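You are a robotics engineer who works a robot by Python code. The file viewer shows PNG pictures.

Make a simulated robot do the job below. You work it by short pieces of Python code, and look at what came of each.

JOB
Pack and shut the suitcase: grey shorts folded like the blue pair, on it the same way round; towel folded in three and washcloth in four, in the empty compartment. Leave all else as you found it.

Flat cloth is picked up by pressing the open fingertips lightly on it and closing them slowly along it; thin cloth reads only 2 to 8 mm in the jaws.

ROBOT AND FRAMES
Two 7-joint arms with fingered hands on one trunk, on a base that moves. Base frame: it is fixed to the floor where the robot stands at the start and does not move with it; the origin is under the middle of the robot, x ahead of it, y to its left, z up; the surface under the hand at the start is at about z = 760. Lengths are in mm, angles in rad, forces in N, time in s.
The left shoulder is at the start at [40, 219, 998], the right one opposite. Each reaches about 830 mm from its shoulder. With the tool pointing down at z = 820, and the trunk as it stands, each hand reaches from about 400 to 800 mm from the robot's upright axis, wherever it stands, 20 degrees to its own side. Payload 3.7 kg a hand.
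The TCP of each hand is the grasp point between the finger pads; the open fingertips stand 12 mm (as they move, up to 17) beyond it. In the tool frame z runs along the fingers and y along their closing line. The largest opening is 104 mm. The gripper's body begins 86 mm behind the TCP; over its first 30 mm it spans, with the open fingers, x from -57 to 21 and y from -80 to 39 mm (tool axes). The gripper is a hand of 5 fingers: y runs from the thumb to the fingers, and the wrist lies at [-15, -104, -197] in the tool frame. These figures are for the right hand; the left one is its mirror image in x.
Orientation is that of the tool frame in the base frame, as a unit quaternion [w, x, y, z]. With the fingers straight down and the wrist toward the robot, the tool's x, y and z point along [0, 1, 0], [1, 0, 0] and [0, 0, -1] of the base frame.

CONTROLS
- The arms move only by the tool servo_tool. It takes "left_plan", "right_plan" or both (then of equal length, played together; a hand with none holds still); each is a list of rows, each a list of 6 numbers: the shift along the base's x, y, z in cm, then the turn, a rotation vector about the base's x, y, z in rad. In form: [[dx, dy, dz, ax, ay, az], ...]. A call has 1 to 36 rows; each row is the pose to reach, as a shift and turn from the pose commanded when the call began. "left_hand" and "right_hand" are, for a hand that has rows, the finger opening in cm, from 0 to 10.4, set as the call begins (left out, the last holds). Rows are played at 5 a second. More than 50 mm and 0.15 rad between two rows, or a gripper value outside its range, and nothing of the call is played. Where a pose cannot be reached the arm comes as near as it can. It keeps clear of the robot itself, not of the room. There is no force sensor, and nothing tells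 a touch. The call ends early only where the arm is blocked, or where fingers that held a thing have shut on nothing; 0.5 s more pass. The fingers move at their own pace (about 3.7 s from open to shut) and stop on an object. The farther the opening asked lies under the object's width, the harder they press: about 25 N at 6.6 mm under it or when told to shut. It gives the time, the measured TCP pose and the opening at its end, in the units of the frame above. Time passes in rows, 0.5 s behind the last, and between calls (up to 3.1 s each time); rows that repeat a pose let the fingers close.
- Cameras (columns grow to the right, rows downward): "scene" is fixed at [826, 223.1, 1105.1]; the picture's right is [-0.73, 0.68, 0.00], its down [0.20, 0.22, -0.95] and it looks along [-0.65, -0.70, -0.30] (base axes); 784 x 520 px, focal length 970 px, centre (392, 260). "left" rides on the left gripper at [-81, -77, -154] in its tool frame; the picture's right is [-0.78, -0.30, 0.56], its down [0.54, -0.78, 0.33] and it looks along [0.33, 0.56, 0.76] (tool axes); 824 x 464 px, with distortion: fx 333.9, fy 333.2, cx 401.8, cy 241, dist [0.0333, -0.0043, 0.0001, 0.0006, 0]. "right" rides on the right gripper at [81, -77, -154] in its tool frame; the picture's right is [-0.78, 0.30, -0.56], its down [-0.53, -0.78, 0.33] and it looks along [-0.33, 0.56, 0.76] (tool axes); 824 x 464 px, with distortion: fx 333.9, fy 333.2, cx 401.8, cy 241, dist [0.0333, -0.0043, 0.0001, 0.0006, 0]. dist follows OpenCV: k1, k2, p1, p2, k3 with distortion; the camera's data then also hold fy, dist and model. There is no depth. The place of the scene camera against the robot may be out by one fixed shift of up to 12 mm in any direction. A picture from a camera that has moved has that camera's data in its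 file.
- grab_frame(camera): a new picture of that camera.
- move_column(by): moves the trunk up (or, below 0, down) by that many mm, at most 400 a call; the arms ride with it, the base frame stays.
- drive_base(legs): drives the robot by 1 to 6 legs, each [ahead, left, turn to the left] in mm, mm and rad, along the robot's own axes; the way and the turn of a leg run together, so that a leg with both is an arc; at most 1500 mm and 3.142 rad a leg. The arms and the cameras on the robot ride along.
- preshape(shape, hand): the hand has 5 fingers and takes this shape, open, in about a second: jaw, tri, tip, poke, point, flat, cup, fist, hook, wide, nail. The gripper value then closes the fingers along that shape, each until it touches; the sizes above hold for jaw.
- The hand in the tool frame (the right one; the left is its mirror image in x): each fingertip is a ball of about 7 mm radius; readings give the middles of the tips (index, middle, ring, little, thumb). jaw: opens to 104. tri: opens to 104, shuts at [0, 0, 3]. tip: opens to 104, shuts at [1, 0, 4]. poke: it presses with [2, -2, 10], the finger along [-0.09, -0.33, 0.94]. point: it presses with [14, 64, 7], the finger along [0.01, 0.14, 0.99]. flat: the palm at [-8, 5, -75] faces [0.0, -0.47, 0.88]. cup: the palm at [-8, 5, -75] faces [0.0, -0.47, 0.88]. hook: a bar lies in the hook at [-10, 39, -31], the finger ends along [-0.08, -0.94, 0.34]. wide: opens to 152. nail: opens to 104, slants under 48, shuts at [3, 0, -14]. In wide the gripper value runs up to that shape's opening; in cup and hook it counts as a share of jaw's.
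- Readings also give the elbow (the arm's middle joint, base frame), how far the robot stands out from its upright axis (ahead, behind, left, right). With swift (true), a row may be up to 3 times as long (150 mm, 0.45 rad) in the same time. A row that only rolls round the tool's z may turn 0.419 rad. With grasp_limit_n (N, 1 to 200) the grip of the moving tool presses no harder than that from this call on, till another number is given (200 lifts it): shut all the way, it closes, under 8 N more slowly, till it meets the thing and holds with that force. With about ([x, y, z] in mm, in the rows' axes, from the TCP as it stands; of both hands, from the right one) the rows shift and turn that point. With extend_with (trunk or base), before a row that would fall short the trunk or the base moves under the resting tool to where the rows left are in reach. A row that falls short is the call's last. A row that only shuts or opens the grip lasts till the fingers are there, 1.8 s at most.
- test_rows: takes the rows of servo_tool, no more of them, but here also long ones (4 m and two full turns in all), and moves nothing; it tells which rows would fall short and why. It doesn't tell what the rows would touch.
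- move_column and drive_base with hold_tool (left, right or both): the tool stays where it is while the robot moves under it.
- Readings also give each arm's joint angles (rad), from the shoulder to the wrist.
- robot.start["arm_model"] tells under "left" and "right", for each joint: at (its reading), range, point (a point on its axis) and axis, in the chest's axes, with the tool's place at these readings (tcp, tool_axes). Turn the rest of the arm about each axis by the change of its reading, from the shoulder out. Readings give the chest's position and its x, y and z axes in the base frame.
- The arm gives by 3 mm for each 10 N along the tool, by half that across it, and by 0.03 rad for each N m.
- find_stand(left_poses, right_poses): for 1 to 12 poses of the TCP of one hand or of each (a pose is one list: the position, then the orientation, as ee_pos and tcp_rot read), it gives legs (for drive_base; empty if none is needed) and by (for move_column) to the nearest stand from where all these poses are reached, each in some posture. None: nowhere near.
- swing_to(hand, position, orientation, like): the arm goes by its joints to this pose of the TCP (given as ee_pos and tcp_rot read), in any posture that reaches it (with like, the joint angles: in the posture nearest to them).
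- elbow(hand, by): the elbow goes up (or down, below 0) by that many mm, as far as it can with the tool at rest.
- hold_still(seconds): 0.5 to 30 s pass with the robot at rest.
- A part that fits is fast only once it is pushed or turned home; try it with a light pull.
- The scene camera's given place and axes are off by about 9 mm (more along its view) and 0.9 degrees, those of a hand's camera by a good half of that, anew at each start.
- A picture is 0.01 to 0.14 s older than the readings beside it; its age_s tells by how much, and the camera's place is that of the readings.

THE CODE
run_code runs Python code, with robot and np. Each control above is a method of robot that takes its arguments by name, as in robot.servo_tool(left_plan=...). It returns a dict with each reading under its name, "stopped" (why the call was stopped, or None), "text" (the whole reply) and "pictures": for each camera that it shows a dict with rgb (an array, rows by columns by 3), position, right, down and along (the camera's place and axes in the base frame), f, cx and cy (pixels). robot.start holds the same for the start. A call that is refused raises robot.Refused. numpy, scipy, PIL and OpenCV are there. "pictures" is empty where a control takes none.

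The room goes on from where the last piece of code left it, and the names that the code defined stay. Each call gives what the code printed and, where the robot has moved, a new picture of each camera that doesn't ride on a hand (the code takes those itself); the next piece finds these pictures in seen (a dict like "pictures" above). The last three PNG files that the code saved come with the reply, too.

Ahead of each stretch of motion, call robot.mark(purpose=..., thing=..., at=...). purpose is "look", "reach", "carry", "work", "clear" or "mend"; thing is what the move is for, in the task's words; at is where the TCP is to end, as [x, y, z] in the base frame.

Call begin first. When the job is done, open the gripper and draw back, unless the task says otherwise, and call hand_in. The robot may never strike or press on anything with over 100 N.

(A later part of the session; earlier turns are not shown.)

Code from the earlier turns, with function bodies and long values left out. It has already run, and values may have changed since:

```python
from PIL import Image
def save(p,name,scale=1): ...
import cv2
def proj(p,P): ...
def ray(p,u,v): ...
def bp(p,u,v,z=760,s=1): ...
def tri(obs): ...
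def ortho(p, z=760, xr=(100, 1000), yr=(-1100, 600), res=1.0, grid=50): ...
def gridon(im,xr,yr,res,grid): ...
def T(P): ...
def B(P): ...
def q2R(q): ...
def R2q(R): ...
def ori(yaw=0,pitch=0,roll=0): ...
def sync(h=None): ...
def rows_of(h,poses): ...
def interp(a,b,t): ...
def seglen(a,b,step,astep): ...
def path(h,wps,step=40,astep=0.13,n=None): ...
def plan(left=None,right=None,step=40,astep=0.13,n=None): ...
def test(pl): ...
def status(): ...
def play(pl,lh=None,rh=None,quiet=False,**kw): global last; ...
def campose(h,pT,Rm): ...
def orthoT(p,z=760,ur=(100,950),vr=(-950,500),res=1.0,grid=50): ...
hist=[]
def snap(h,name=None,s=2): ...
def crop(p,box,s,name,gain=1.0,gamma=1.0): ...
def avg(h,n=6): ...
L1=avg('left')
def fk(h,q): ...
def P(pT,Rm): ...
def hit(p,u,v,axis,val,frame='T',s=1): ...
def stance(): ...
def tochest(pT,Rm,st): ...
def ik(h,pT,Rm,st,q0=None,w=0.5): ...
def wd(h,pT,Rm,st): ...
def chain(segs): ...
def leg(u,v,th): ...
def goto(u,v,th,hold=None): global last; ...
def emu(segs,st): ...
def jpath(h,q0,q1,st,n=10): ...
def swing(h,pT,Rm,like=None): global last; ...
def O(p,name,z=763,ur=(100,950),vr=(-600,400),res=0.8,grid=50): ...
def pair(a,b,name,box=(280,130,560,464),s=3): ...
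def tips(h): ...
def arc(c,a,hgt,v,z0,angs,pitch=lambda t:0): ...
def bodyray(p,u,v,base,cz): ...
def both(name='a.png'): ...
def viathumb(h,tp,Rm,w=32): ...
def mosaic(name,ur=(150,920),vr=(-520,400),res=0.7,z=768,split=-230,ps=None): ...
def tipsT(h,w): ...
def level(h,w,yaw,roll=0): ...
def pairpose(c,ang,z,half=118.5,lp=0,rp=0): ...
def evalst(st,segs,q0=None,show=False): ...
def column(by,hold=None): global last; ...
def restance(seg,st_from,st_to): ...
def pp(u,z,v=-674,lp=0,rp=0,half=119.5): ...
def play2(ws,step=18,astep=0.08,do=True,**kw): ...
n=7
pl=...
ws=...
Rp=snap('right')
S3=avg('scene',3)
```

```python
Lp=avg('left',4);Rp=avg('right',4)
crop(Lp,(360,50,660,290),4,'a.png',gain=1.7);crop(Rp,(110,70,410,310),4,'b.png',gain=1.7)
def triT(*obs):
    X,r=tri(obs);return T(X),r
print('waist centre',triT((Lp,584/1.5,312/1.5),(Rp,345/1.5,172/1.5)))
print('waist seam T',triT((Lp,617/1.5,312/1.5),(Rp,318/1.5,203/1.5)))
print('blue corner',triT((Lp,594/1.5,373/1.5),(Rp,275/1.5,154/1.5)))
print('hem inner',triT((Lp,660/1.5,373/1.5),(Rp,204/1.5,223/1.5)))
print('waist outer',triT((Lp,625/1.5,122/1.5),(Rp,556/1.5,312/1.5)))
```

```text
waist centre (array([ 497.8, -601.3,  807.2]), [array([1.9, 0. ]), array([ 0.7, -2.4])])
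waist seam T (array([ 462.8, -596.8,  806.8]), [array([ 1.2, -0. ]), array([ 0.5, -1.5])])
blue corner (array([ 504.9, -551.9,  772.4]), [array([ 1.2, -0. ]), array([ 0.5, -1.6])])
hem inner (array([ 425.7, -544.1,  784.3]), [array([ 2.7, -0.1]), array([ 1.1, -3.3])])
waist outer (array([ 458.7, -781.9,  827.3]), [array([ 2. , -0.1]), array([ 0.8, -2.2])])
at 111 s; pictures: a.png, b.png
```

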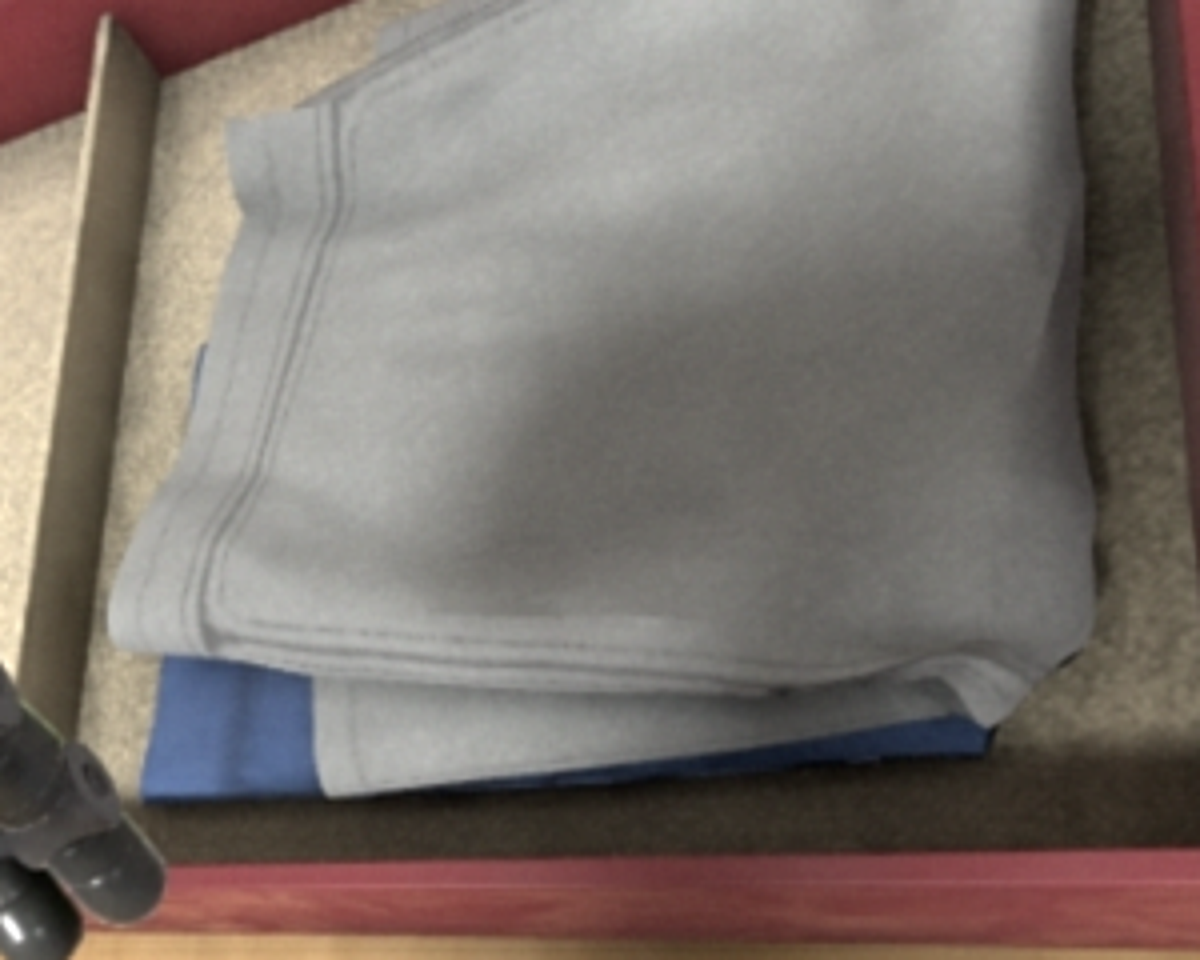

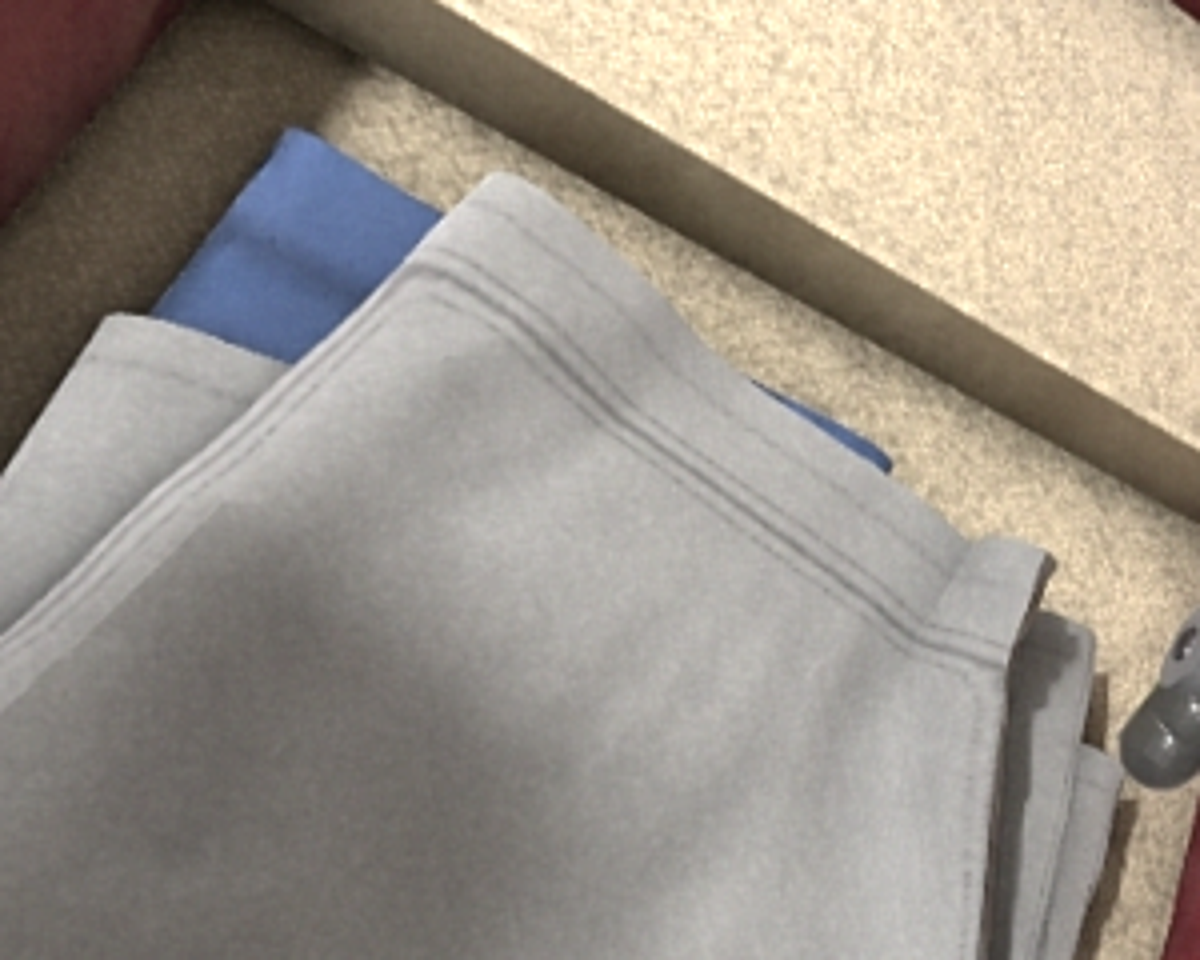

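```python
robot.mark(purpose='mend',thing='grey shorts: square the waist half',at=B([472,-562,800]).tolist())
Rl=ori(-90,0)
pl=plan(left=[([455,-590,880],ori(-85,0)),([468,-612,835],Rl)],step=35,astep=0.12)
pl['left']+=[(B([468,-612,z]),Rl) for z in(818,803,792)]
test(pl);play(pl,lh=45,quiet=True)
pl={'left':[(B([468,-612+8*min(1,(i+1)/7),792]),Rl) for i in range(9)]}
pl['left']+=[(B(p),Rl) for p in([467,-601,802],[466,-592,811],[467,-580,815],[469,-568,814],[471,-558,810])]
play(pl,lh=0)
Lp=snap('left');Rp=snap('right');both()
O(Rp,'c.png',ur=(150,650),vr=(-950,-450),res=0.5,z=795)
```

```text
every row is in reach
left fingertips at the last pose, as now bent (base frame): [[269.0, -736.0, 788.0], [285.0, -742.0, 788.0], [300.0, -746.0, 791.0], [314.0, -753.0, 804.0], [287.0, -696.0, 789.0]]
left T [ 470.5 -557.6  810. ] err [-0.5  0.4  0. ] ang 0.004 w 0.0 q [1.29, 0.49, -1.59, 1.44, 1.49, -0.76, -0.25] elb [ 415.  -171.7 1065. ]
right T [ 299.4 -750.3 1010. ] err [-0.6 -0.3  0. ] ang 0.006 w 31.6 q [1.79, 1.11, -1.58, 2.1, 1.36, -1.27, 0.79] elb [ -46.3 -889.8 1181.1]
t 116.6 stopped None base [-119.6, -336.3, -0.709] chest [-117.4, -341.6, 1146.0]
at 117 s; pictures: scene, a.png, c.png
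```

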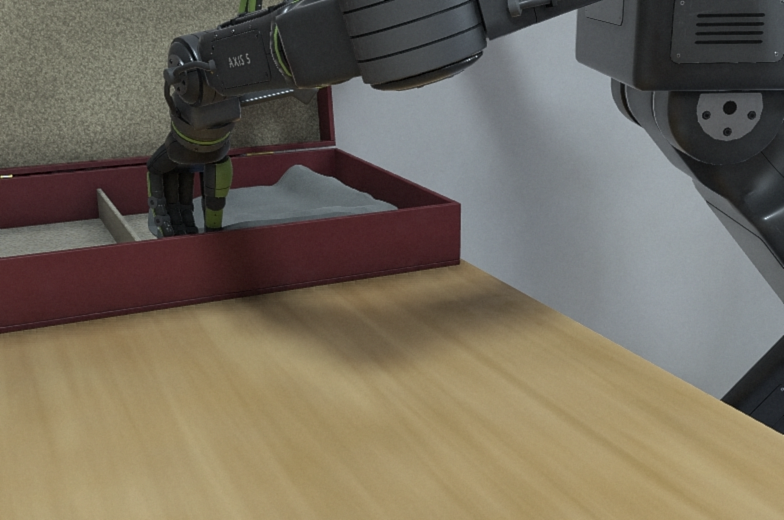

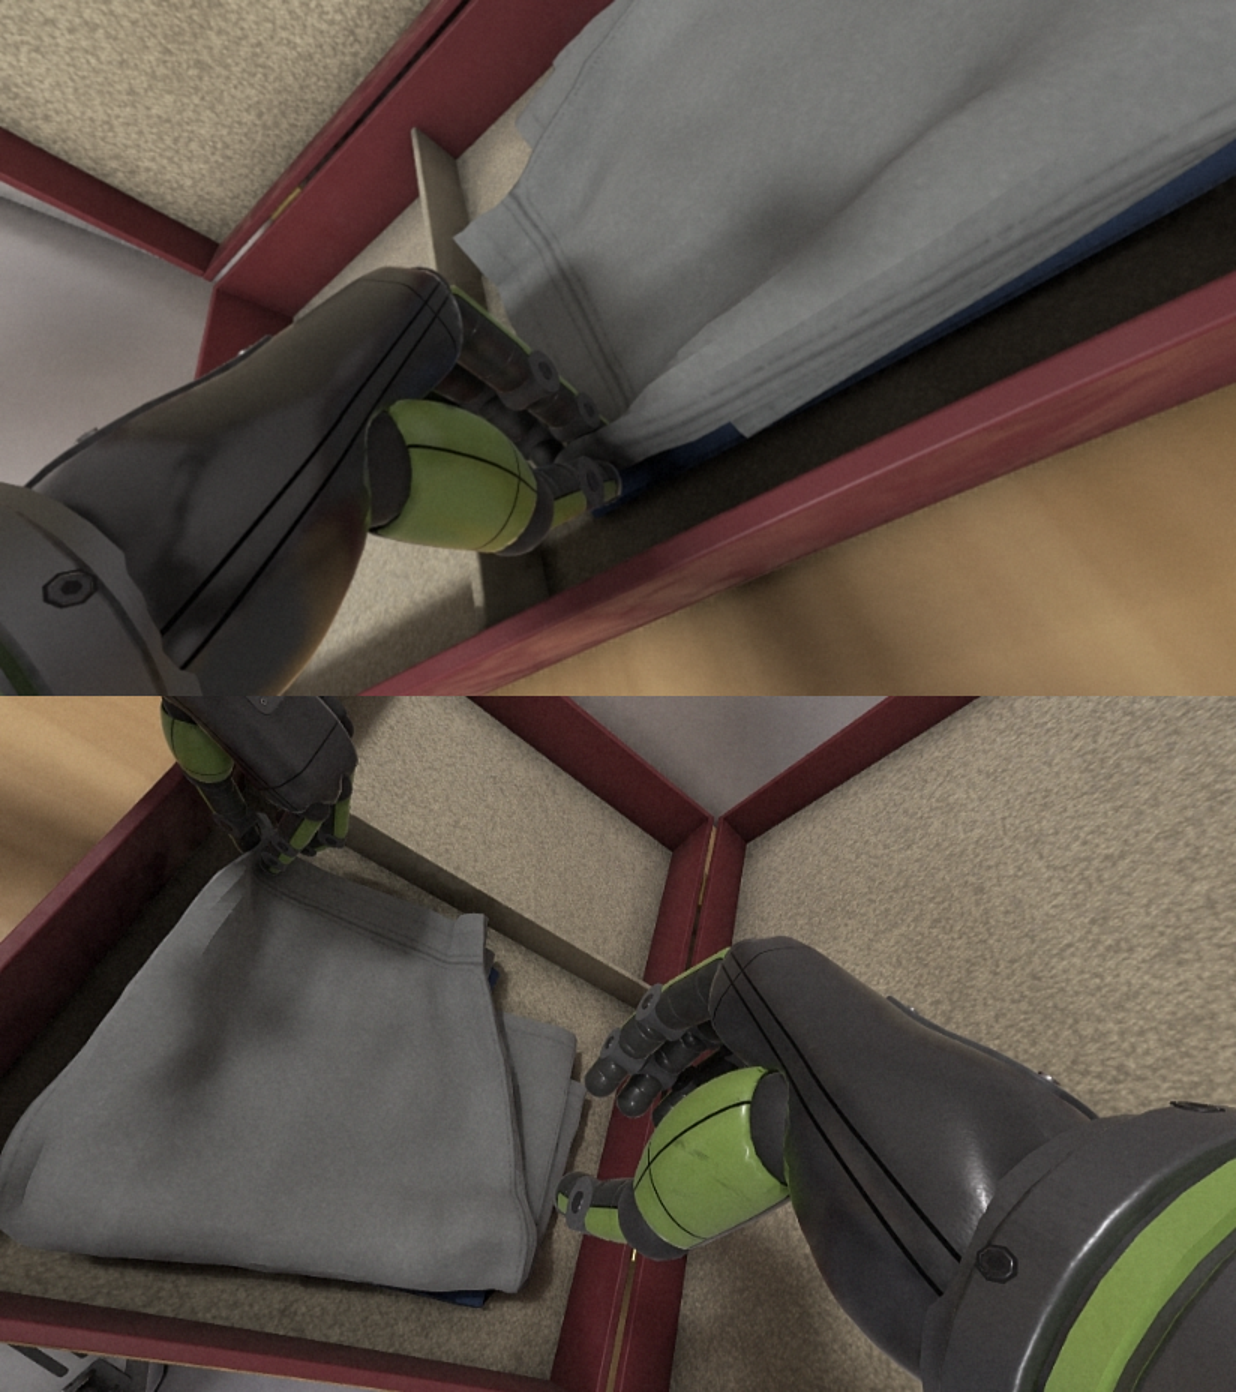

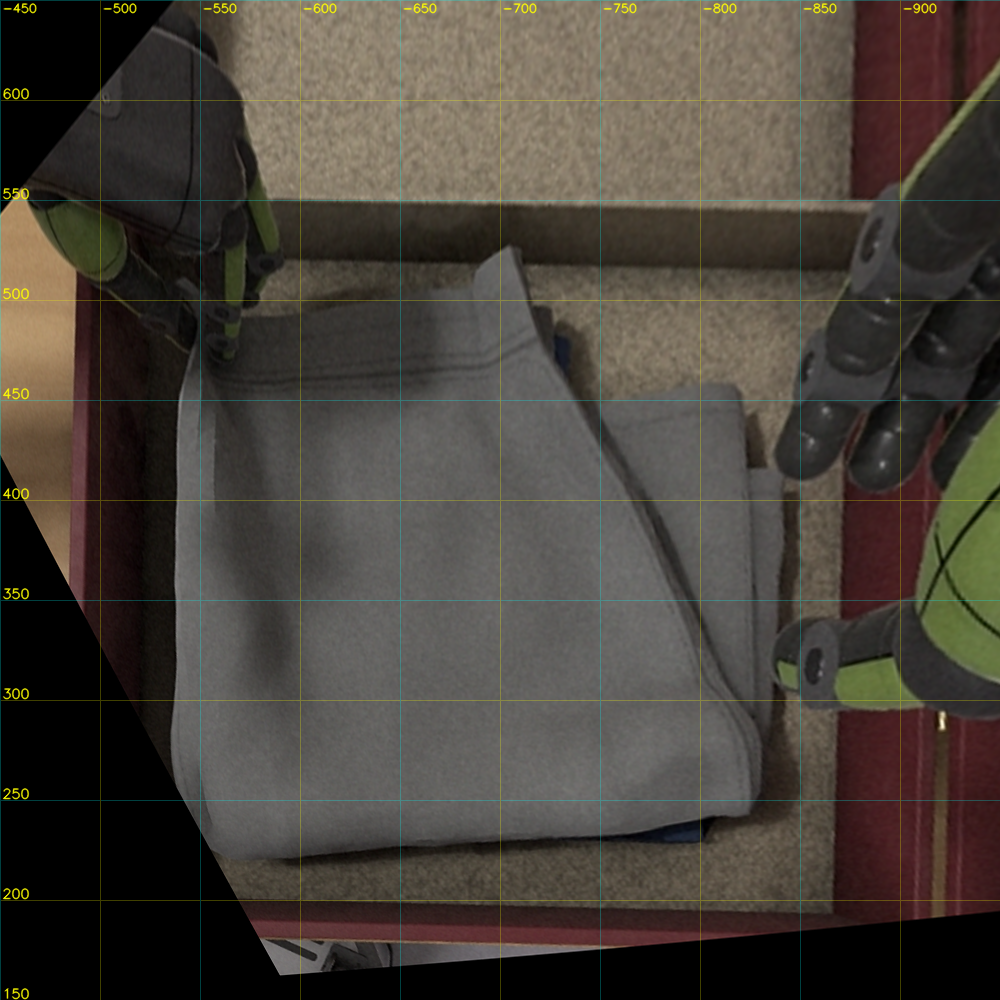

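```python
play({'left':[(B([471,-566,806]),Rl),(B([471,-573,802]),Rl)]},quiet=True)
robot.mark(purpose='clear',thing='grey shorts',at=B([420,-380,980]).tolist())
pl={'left':[(B([471,-573-4*(i+1)/7,802+5*(i+1)/7]),Rl) for i in range(7)]}
play(pl,lh=34,quiet=True)
pl=plan(left=[([468,-577,865],Rl),([400,-400,990],ori(-45,-3))],step=35,astep=0.12);test(pl);play(pl)
Lp=snap('left');Rp=snap('right');both()
O(Rp,'c.png',ur=(150,650),vr=(-950,-450),res=0.5,z=795)
```

```text
every row is in reach
left fingertips at the last pose, as now bent (base frame): [[280.0, -519.0, 985.0], [295.0, -511.0, 985.0], [309.0, -504.0, 989.0], [324.0, -498.0, 1001.0], [261.0, -472.0, 988.0]]
left T [ 400.1 -399.2  989.6] err [ 0.1  0.8 -0.4] ang 0.003 w 35.4 q [1.68, 0.95, -1.51, 2.33, 1.21, -1.33, 1.06] elb [ 390.6  -33.1 1170. ]
right T [ 300.2 -749.8 1009.8] err [ 0.2  0.2 -0.2] ang 0.005 w 31.6 q [1.79, 1.1, -1.58, 2.1, 1.36, -1.27, 0.78] elb [ -45.1 -889.4 1180.8]
t 122.3 stopped None base [-119.6, -336.3, -0.709] chest [-117.2, -340.8, 1145.7]
at 122 s; pictures: scene, a.png, c.png
```

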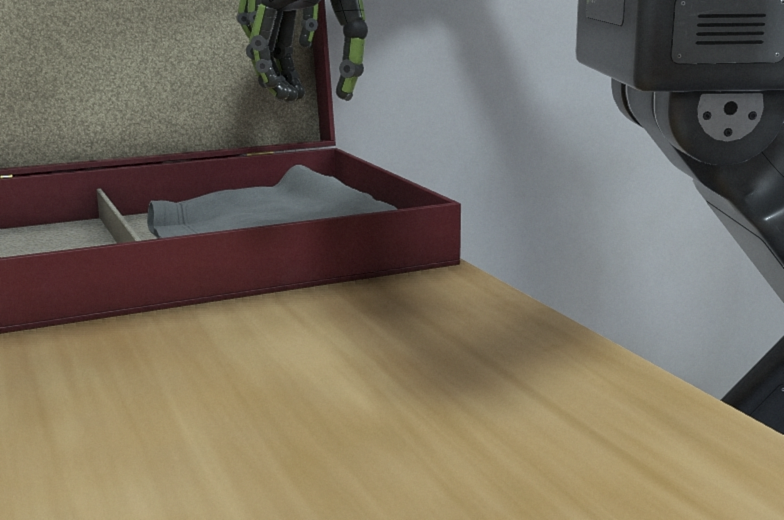

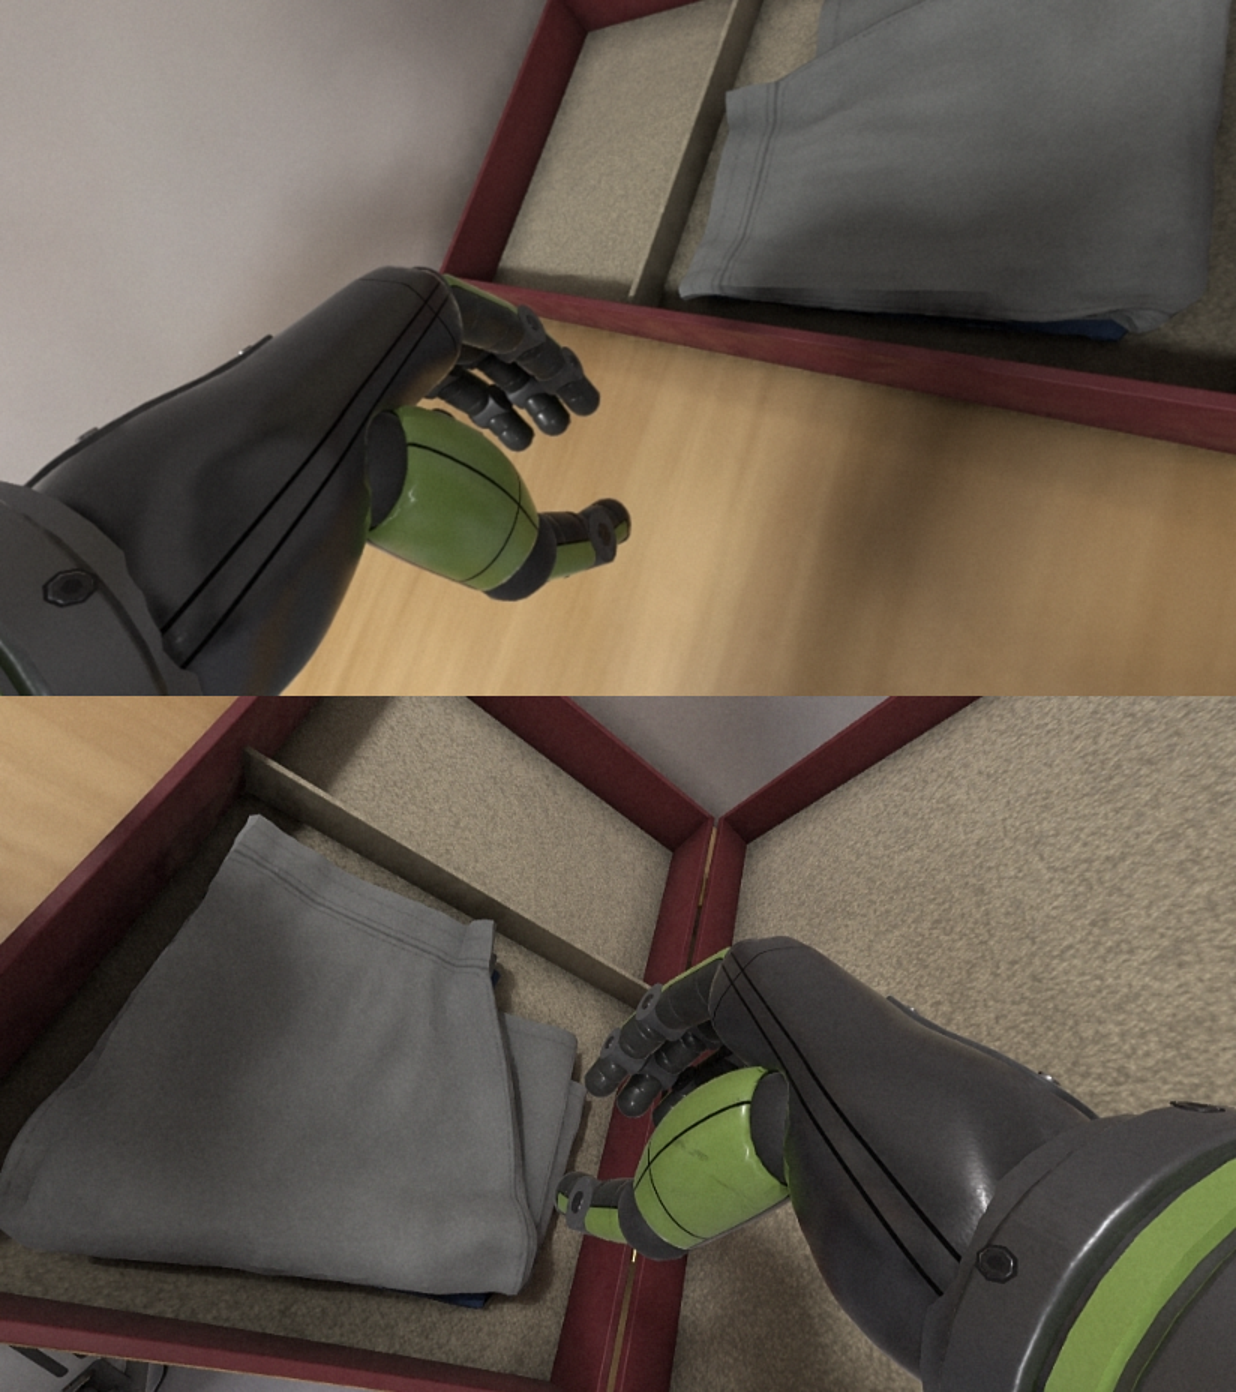

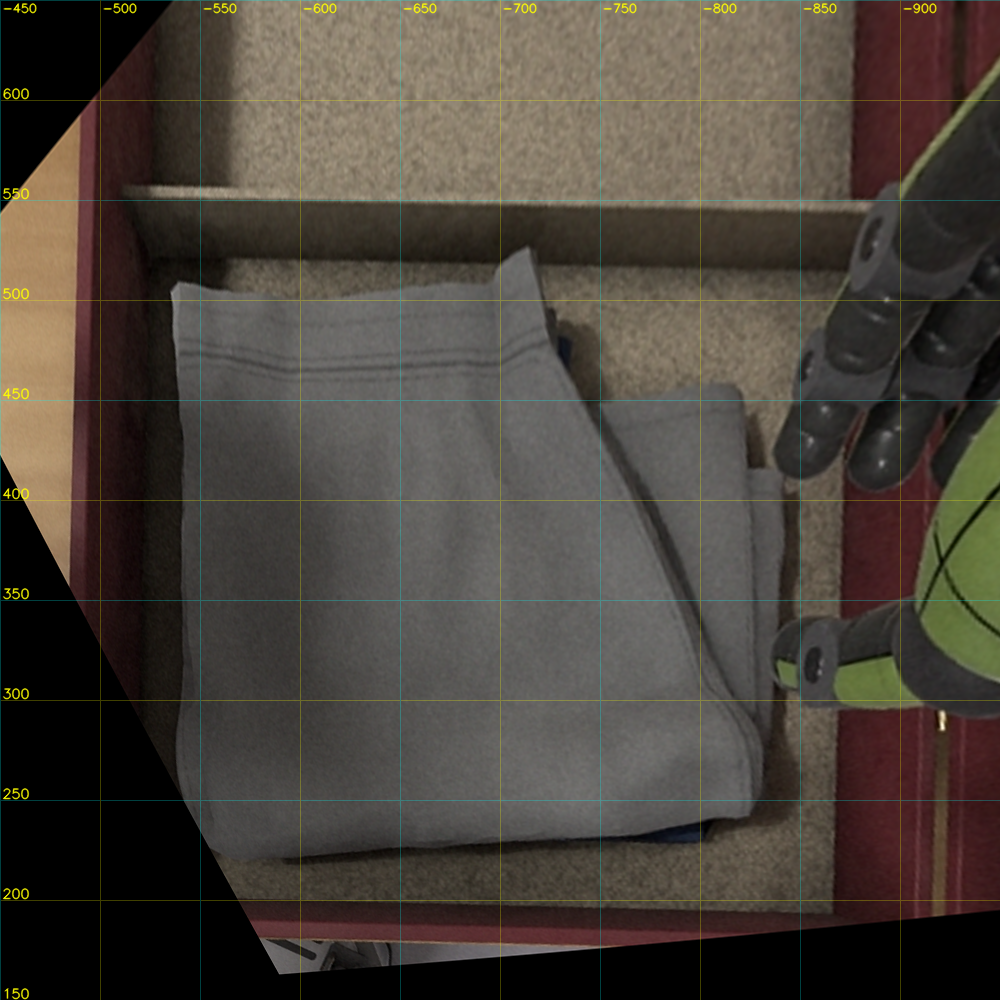

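```python
p=[p for h,p in hist if h=='left' and abs(T(p['position'])[2]-981)<8 and T(p['position'])[0]<200][0]
print('leg foot',T(bp(p,812,347,0,1.5)),T(bp(p,790,300,0,1.5)))
st=stance()
for z in(100,200):
    out=[]
    for uv in[(930,590),(955,490),(1030,425),(1150,388),(1235,388)]:
        X=T(bp(p,*uv,z,1.5));a=np.radians(st[2]);d=X[:2]-st[:2]
        out.append((round(d[0]*np.cos(a)+d[1]*np.sin(a)),round(-d[0]*np.sin(a)+d[1]*np.cos(a))))
    print(z,out)
O(L1,'a.png',ur=(220,620),vr=(130,530),res=0.35,z=765)
```

```text
leg foot [ 198.5 -935.3    0. ] [  190.6 -1053.5     0. ]
100 [(275, -23), (234, -158), (144, -250), (28, -296), (-37, -292)]
200 [(268, -25), (233, -145), (153, -226), (50, -267), (-8, -263)]
at 122 s; pictures: a.png
```

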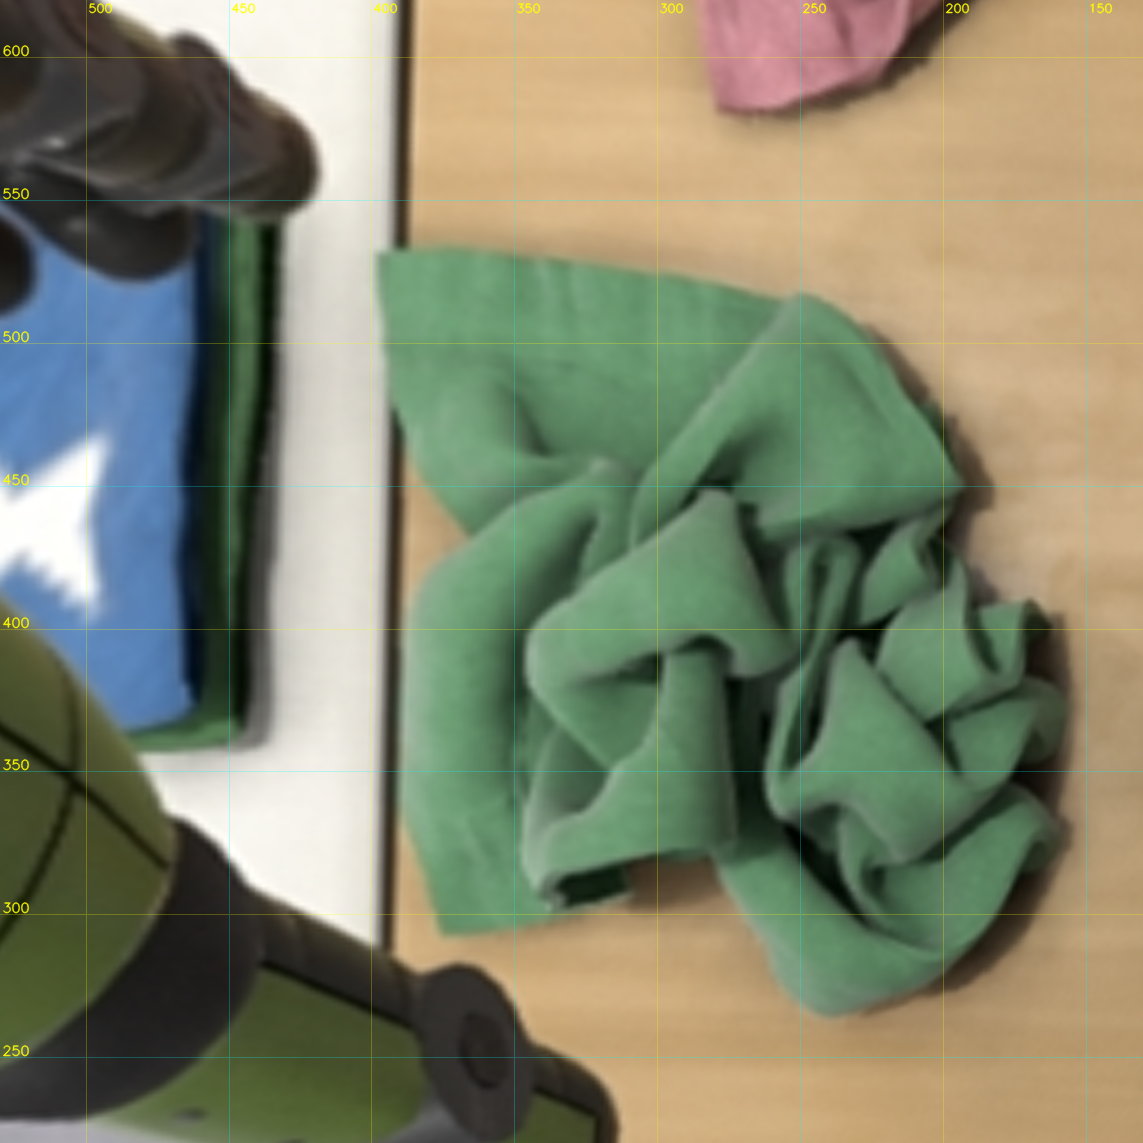

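```python
robot.mark(purpose='reach',thing='towel',at=B([510,370,775]).tolist())
goto(-20,20,45)
Lp=avg('left',4);Rp=avg('right',4);both()
O(Lp,'b.png',ur=(220,620),vr=(130,530),res=0.4,z=765);O(Rp,'c.png',ur=(220,900),vr=(50,530),res=0.5,z=765)
```

```text
stance [ -17.5   13.5   45.4 1145.8] hands moved {'left': array([-234.6,  793.2,   -0.2]), 'right': array([159.5, 927.9,   0. ])} None
left T [165.4 393.2 989.8] err [0. 0. 0.] ang 0.000 w 35.4 q [1.68, 0.96, -1.51, 2.32, 1.21, -1.33, 1.06] elb [-181.7  510.6 1170.1]
right T [ 459.5  177.9 1010. ] err [0. 0. 0.] ang 0.000 w 31.6 q [1.79, 1.1, -1.58, 2.09, 1.36, -1.27, 0.78] elb [ 471.2 -194.  1180.9]
t 126.2 stopped None base [-13.1, 17.8, 0.512] chest [-11.7, 18.0, 1145.8]
at 126 s; pictures: scene, a.png, b.png, c.png
```

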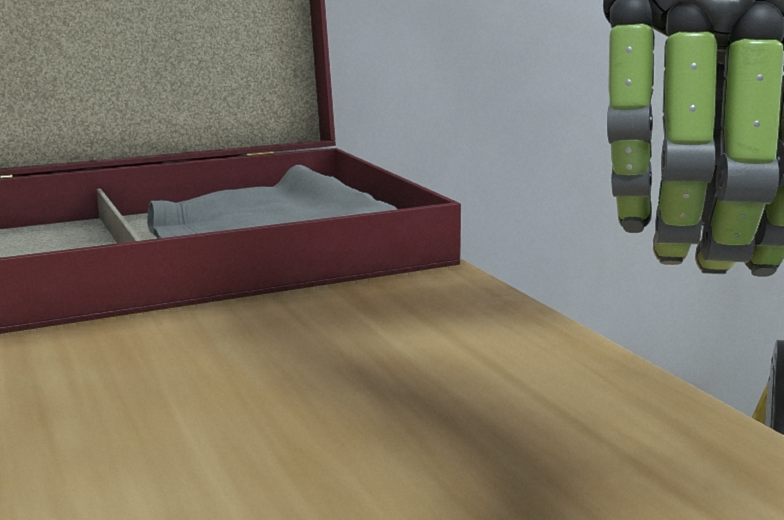

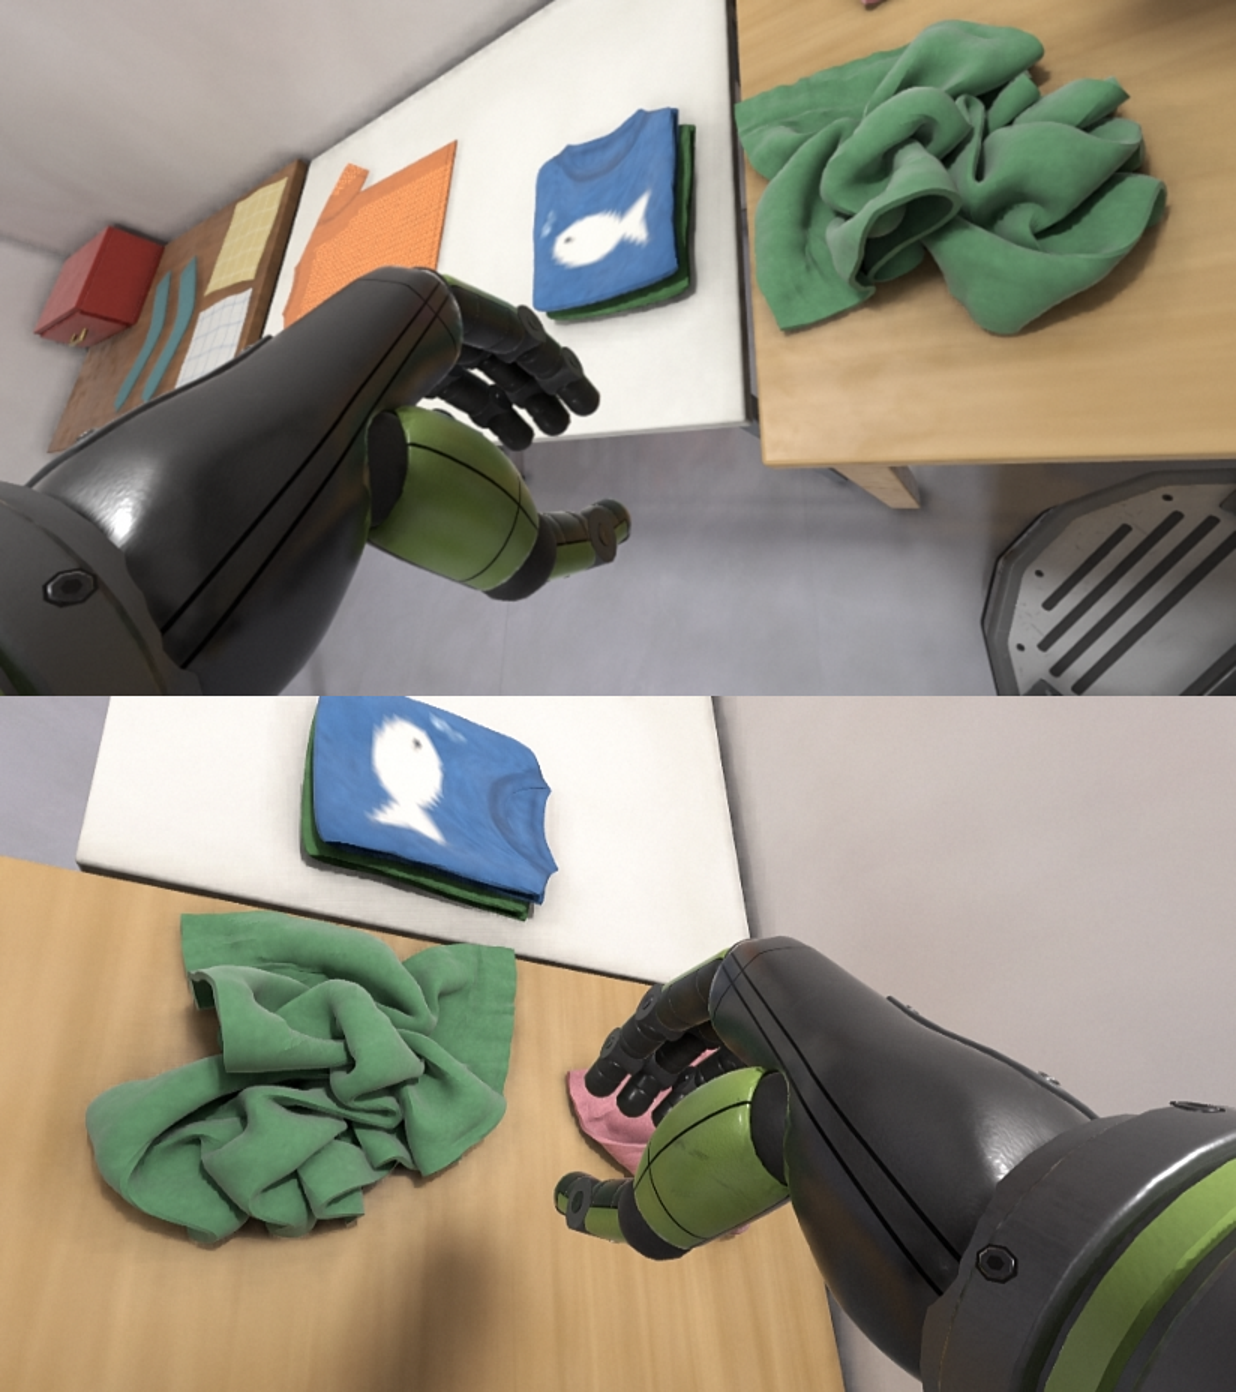

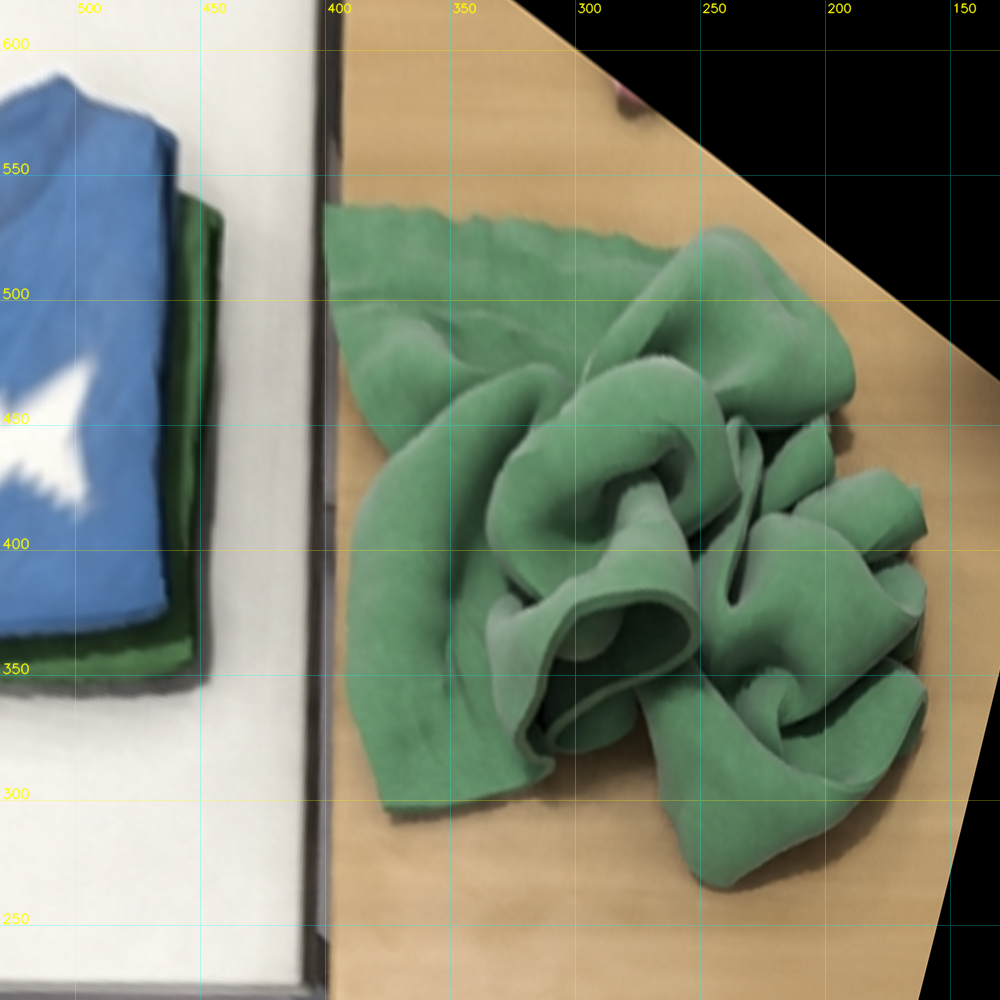

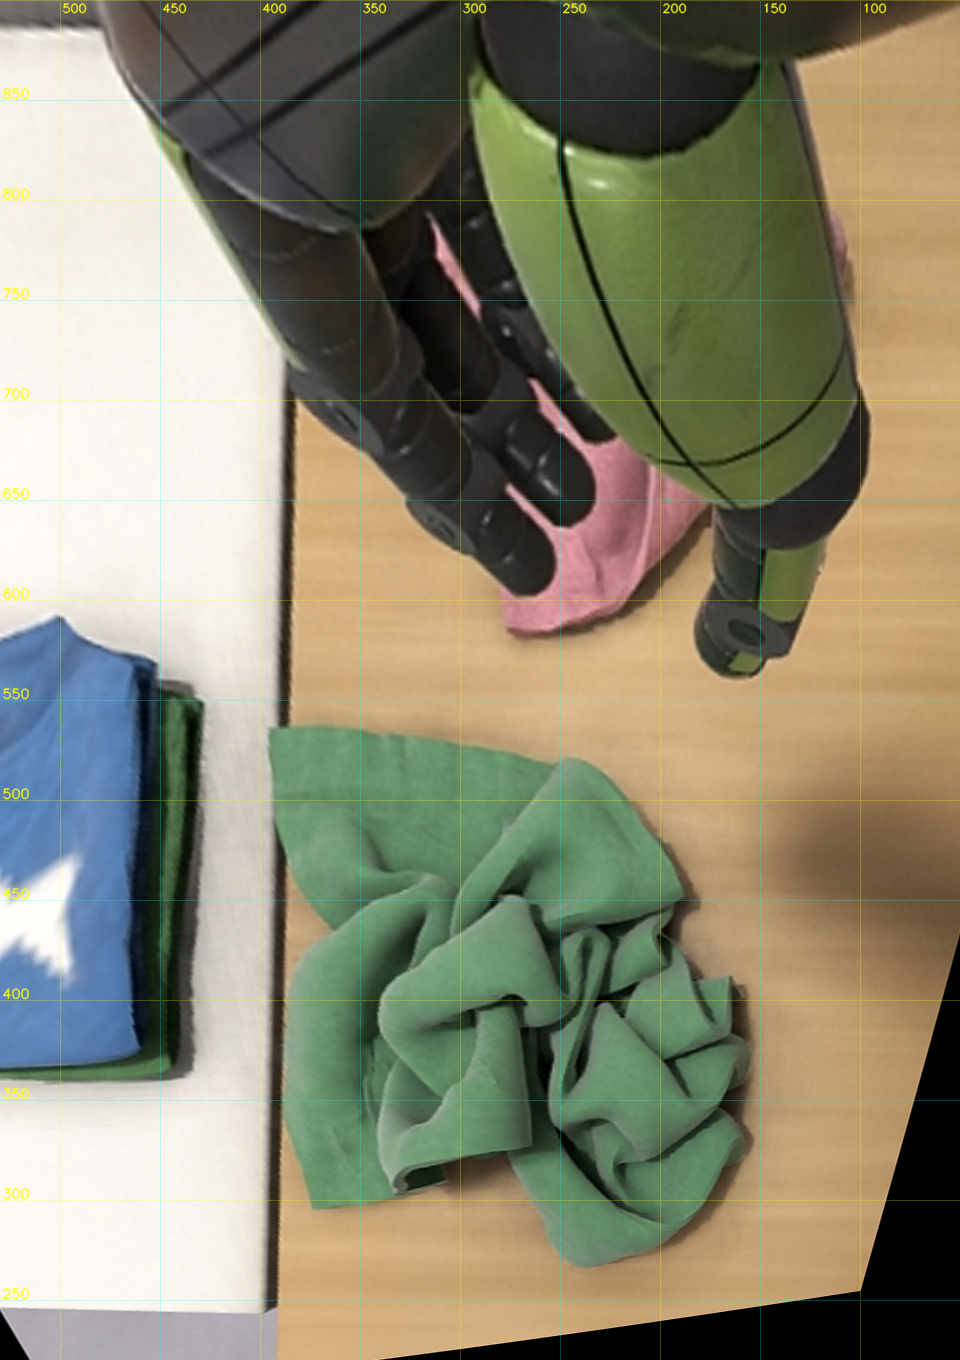

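```python
Rl=ori(-16,1);Rr=ori(65,1.5)
pl=plan(left=[([290,368,900],ori(-8,0)),([326,363,850],Rl)],right=[([505,330,900],ori(64,0)),([512,359,850],Rr)],step=30,astep=0.1)
test(pl);play(pl,lh=35,rh=35)
Lp=avg('left',3);Rp=avg('right',3);both()
def mark_tips(h,p,z,ur,vr,res,tcp=None,w=None,Rm=None):
    im=orthoT(p,z,ur,vr,res,50)
    tp=tips(h) if tcp is None else np.array(tcp)+T(tipsT(h,w)@Rm.T)
    for t in tp: cv2.circle(im,(int((vr[1]-t[1])/res),int((ur[1]-t[0])/res)),int(7/res),(255,0,0),1,cv2.LINE_AA)
    return im
Image.fromarray(np.hstack([mark_tips('left',Lp,763,(260,460),(250,450),0.3),mark_tips('right',Rp,763,(400,600),(250,450),0.3)])).save('b.png')
```

```text
every row is in reach
left fingertips at the last pose, as now bent (base frame): [[432.0, 240.0, 846.0], [441.0, 254.0, 846.0], [450.0, 267.0, 850.0], [459.0, 280.0, 862.0], [393.0, 271.0, 847.0]]
right fingertips at the last pose, as now bent (base frame): [[602.0, 223.0, 846.0], [615.0, 212.0, 846.0], [628.0, 201.0, 850.0], [639.0, 193.0, 862.0], [576.0, 184.0, 846.0]]
left T [326.3 362.7 850.1] err [ 0.3 -0.3  0.1] ang 0.002 w 35.4 q [1.38, 0.53, -1.64, 1.68, 1.3, -0.76, 0.14] elb [ -51.   494.3 1093.1]
right T [512.2 358.4 850.2] err [ 0.2 -0.6  0.2] ang 0.004 w 33.9 q [1.44, 0.6, -1.7, 1.42, 1.07, -0.8, 0.7] elb [ 472.2  -35.4 1109. ]
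t 128.6 stopped None base [-13.2, 17.9, 0.512] chest [-10.6, 18.2, 1145.9]
at 129 s; pictures: scene, a.png, b.png
```

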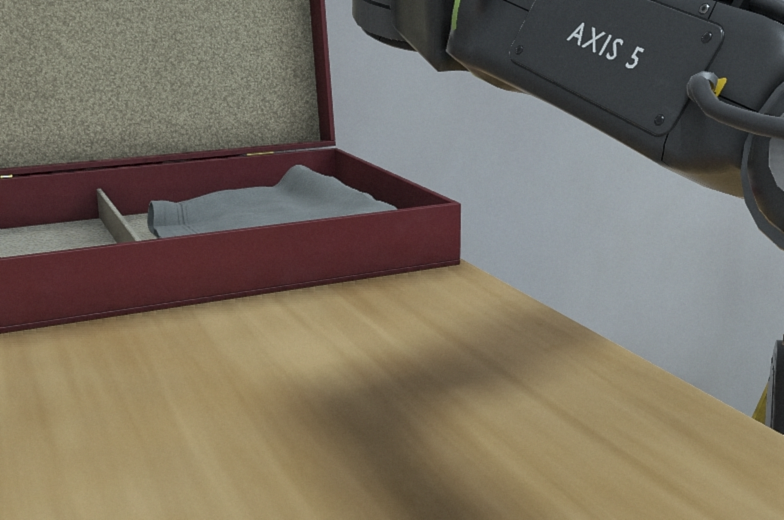

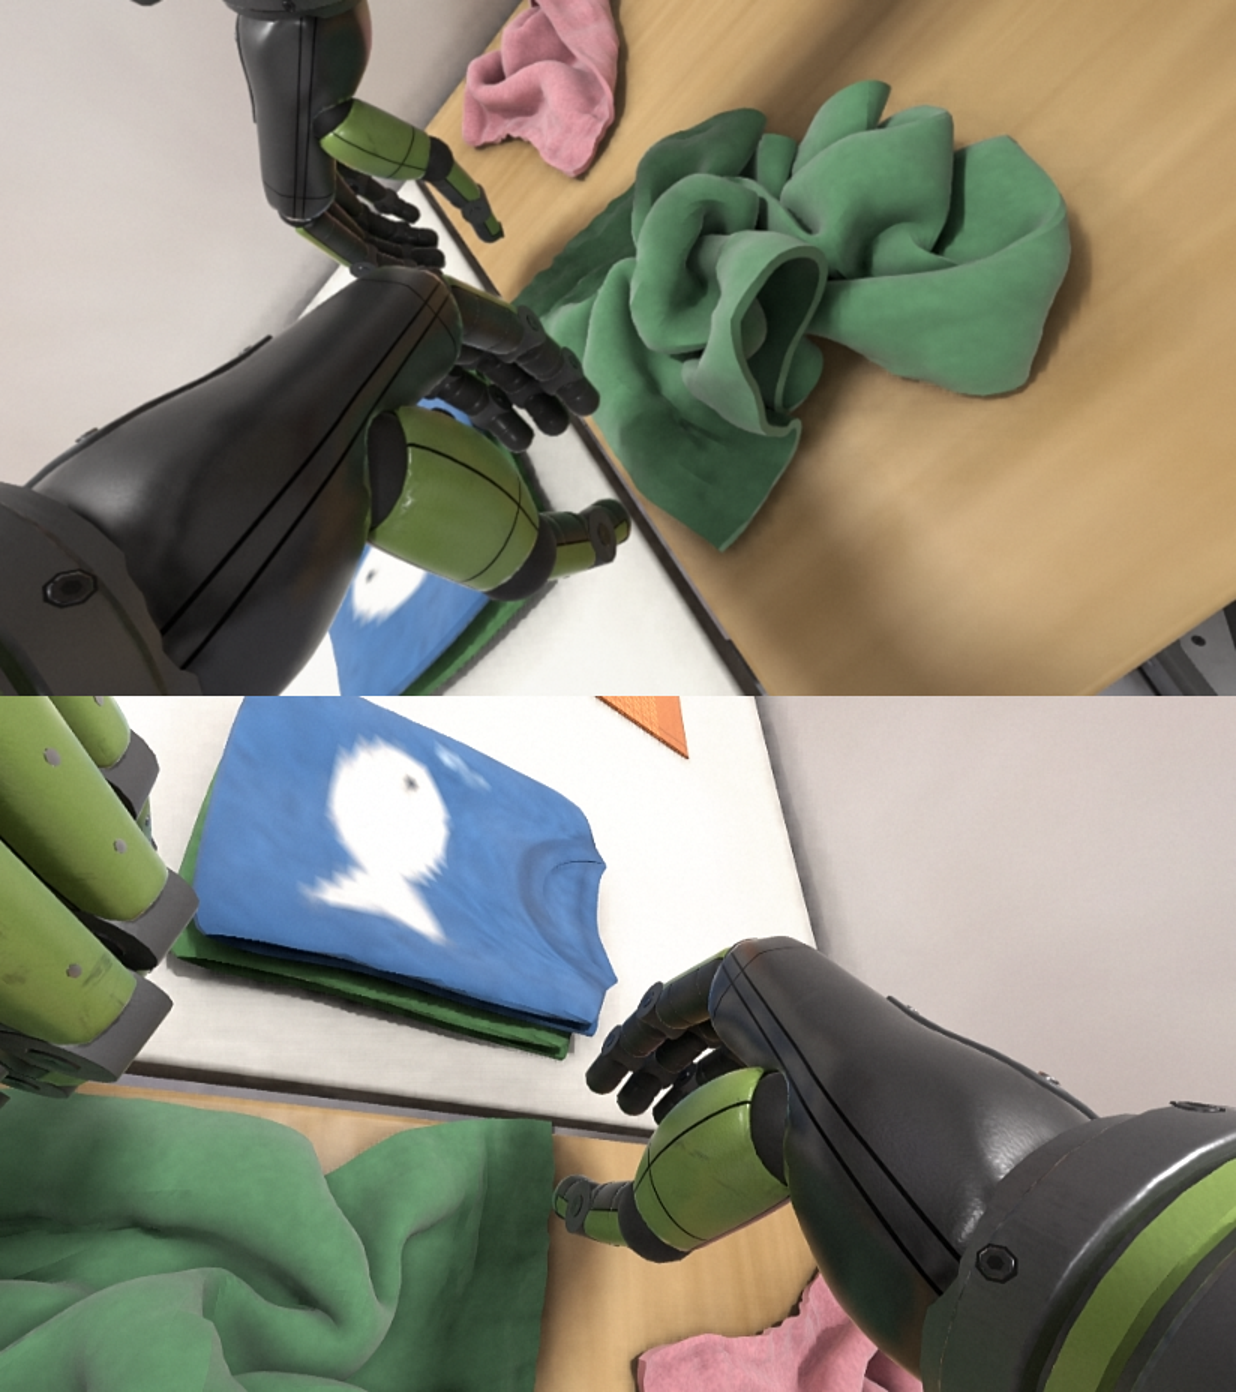

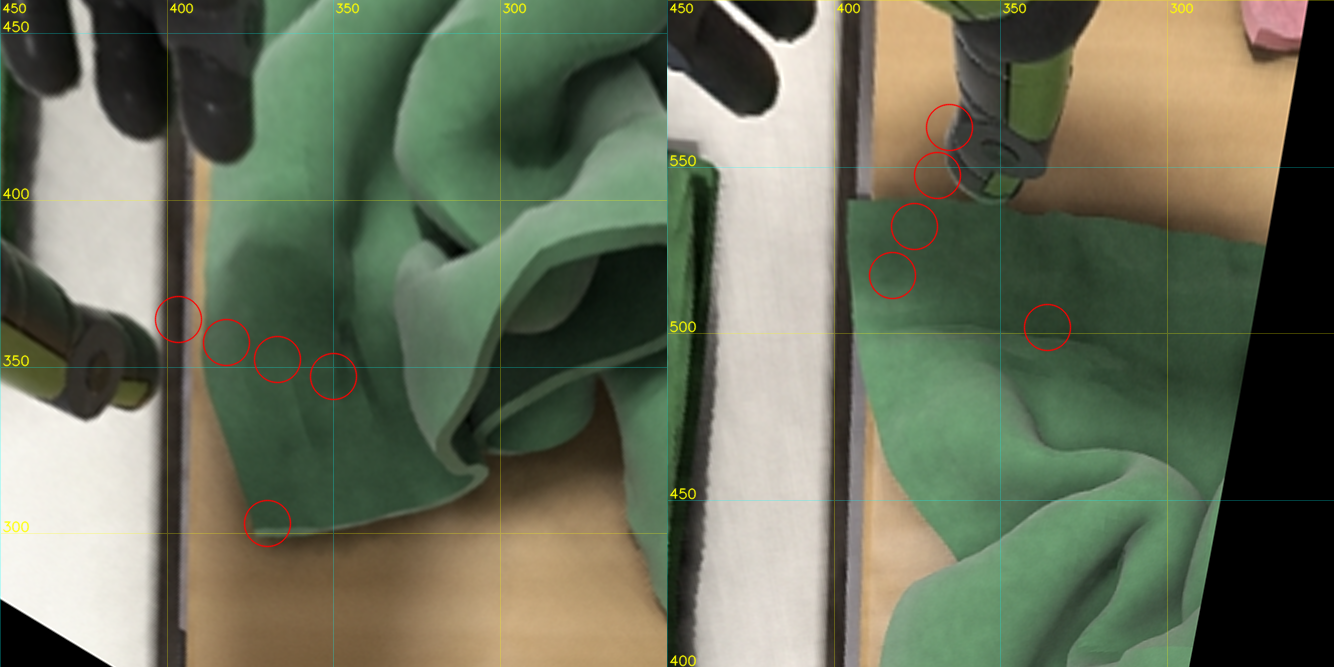

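```python
pL=[330,360];pR=[513,358]
pl={'left':[(B(pL+[z]),Rl) for z in(828,805,787,776,769)],'right':[(B(pR+[z]),Rr) for z in(828,806,790,780,773)]}
play(pl)
print(tips('left'),tips('right'))
Lp=snap('left');Rp=snap('right');pair(Lp,Rp,'a.png')
```

```text
left T [329.6 359.7 770.9] err [-0.4 -0.3  1.9] ang 0.004 w 36.2 q [1.25, 0.47, -1.7, 1.55, 1.2, -0.63, 0.11] elb [ -40.9  480.5 1052.1]
right T [512.6 358.9 777.8] err [-0.4  0.9  4.8] ang 0.001 w 34.8 q [1.3, 0.54, -1.7, 1.29, 0.97, -0.67, 0.71] elb [ 460.7  -24.2 1069. ]
t 130.1 stopped None base [-13.2, 17.9, 0.512] chest [-12.4, 17.8, 1146.7]
[[352.5 347.3 766.6]
 [355.6 363.7 767.4]
 [360.5 378.9 771.8]
 [367.4 393.4 783.5]
 [306.3 366.8 767.3]] [[517.7 383.  774.5]
 [532.3 376.3 774.7]
 [547.7 369.4 779. ]
 [562.  365.6 790.5]
 [502.2 334.5 774.2]]
at 130 s; pictures: scene, a.png
```

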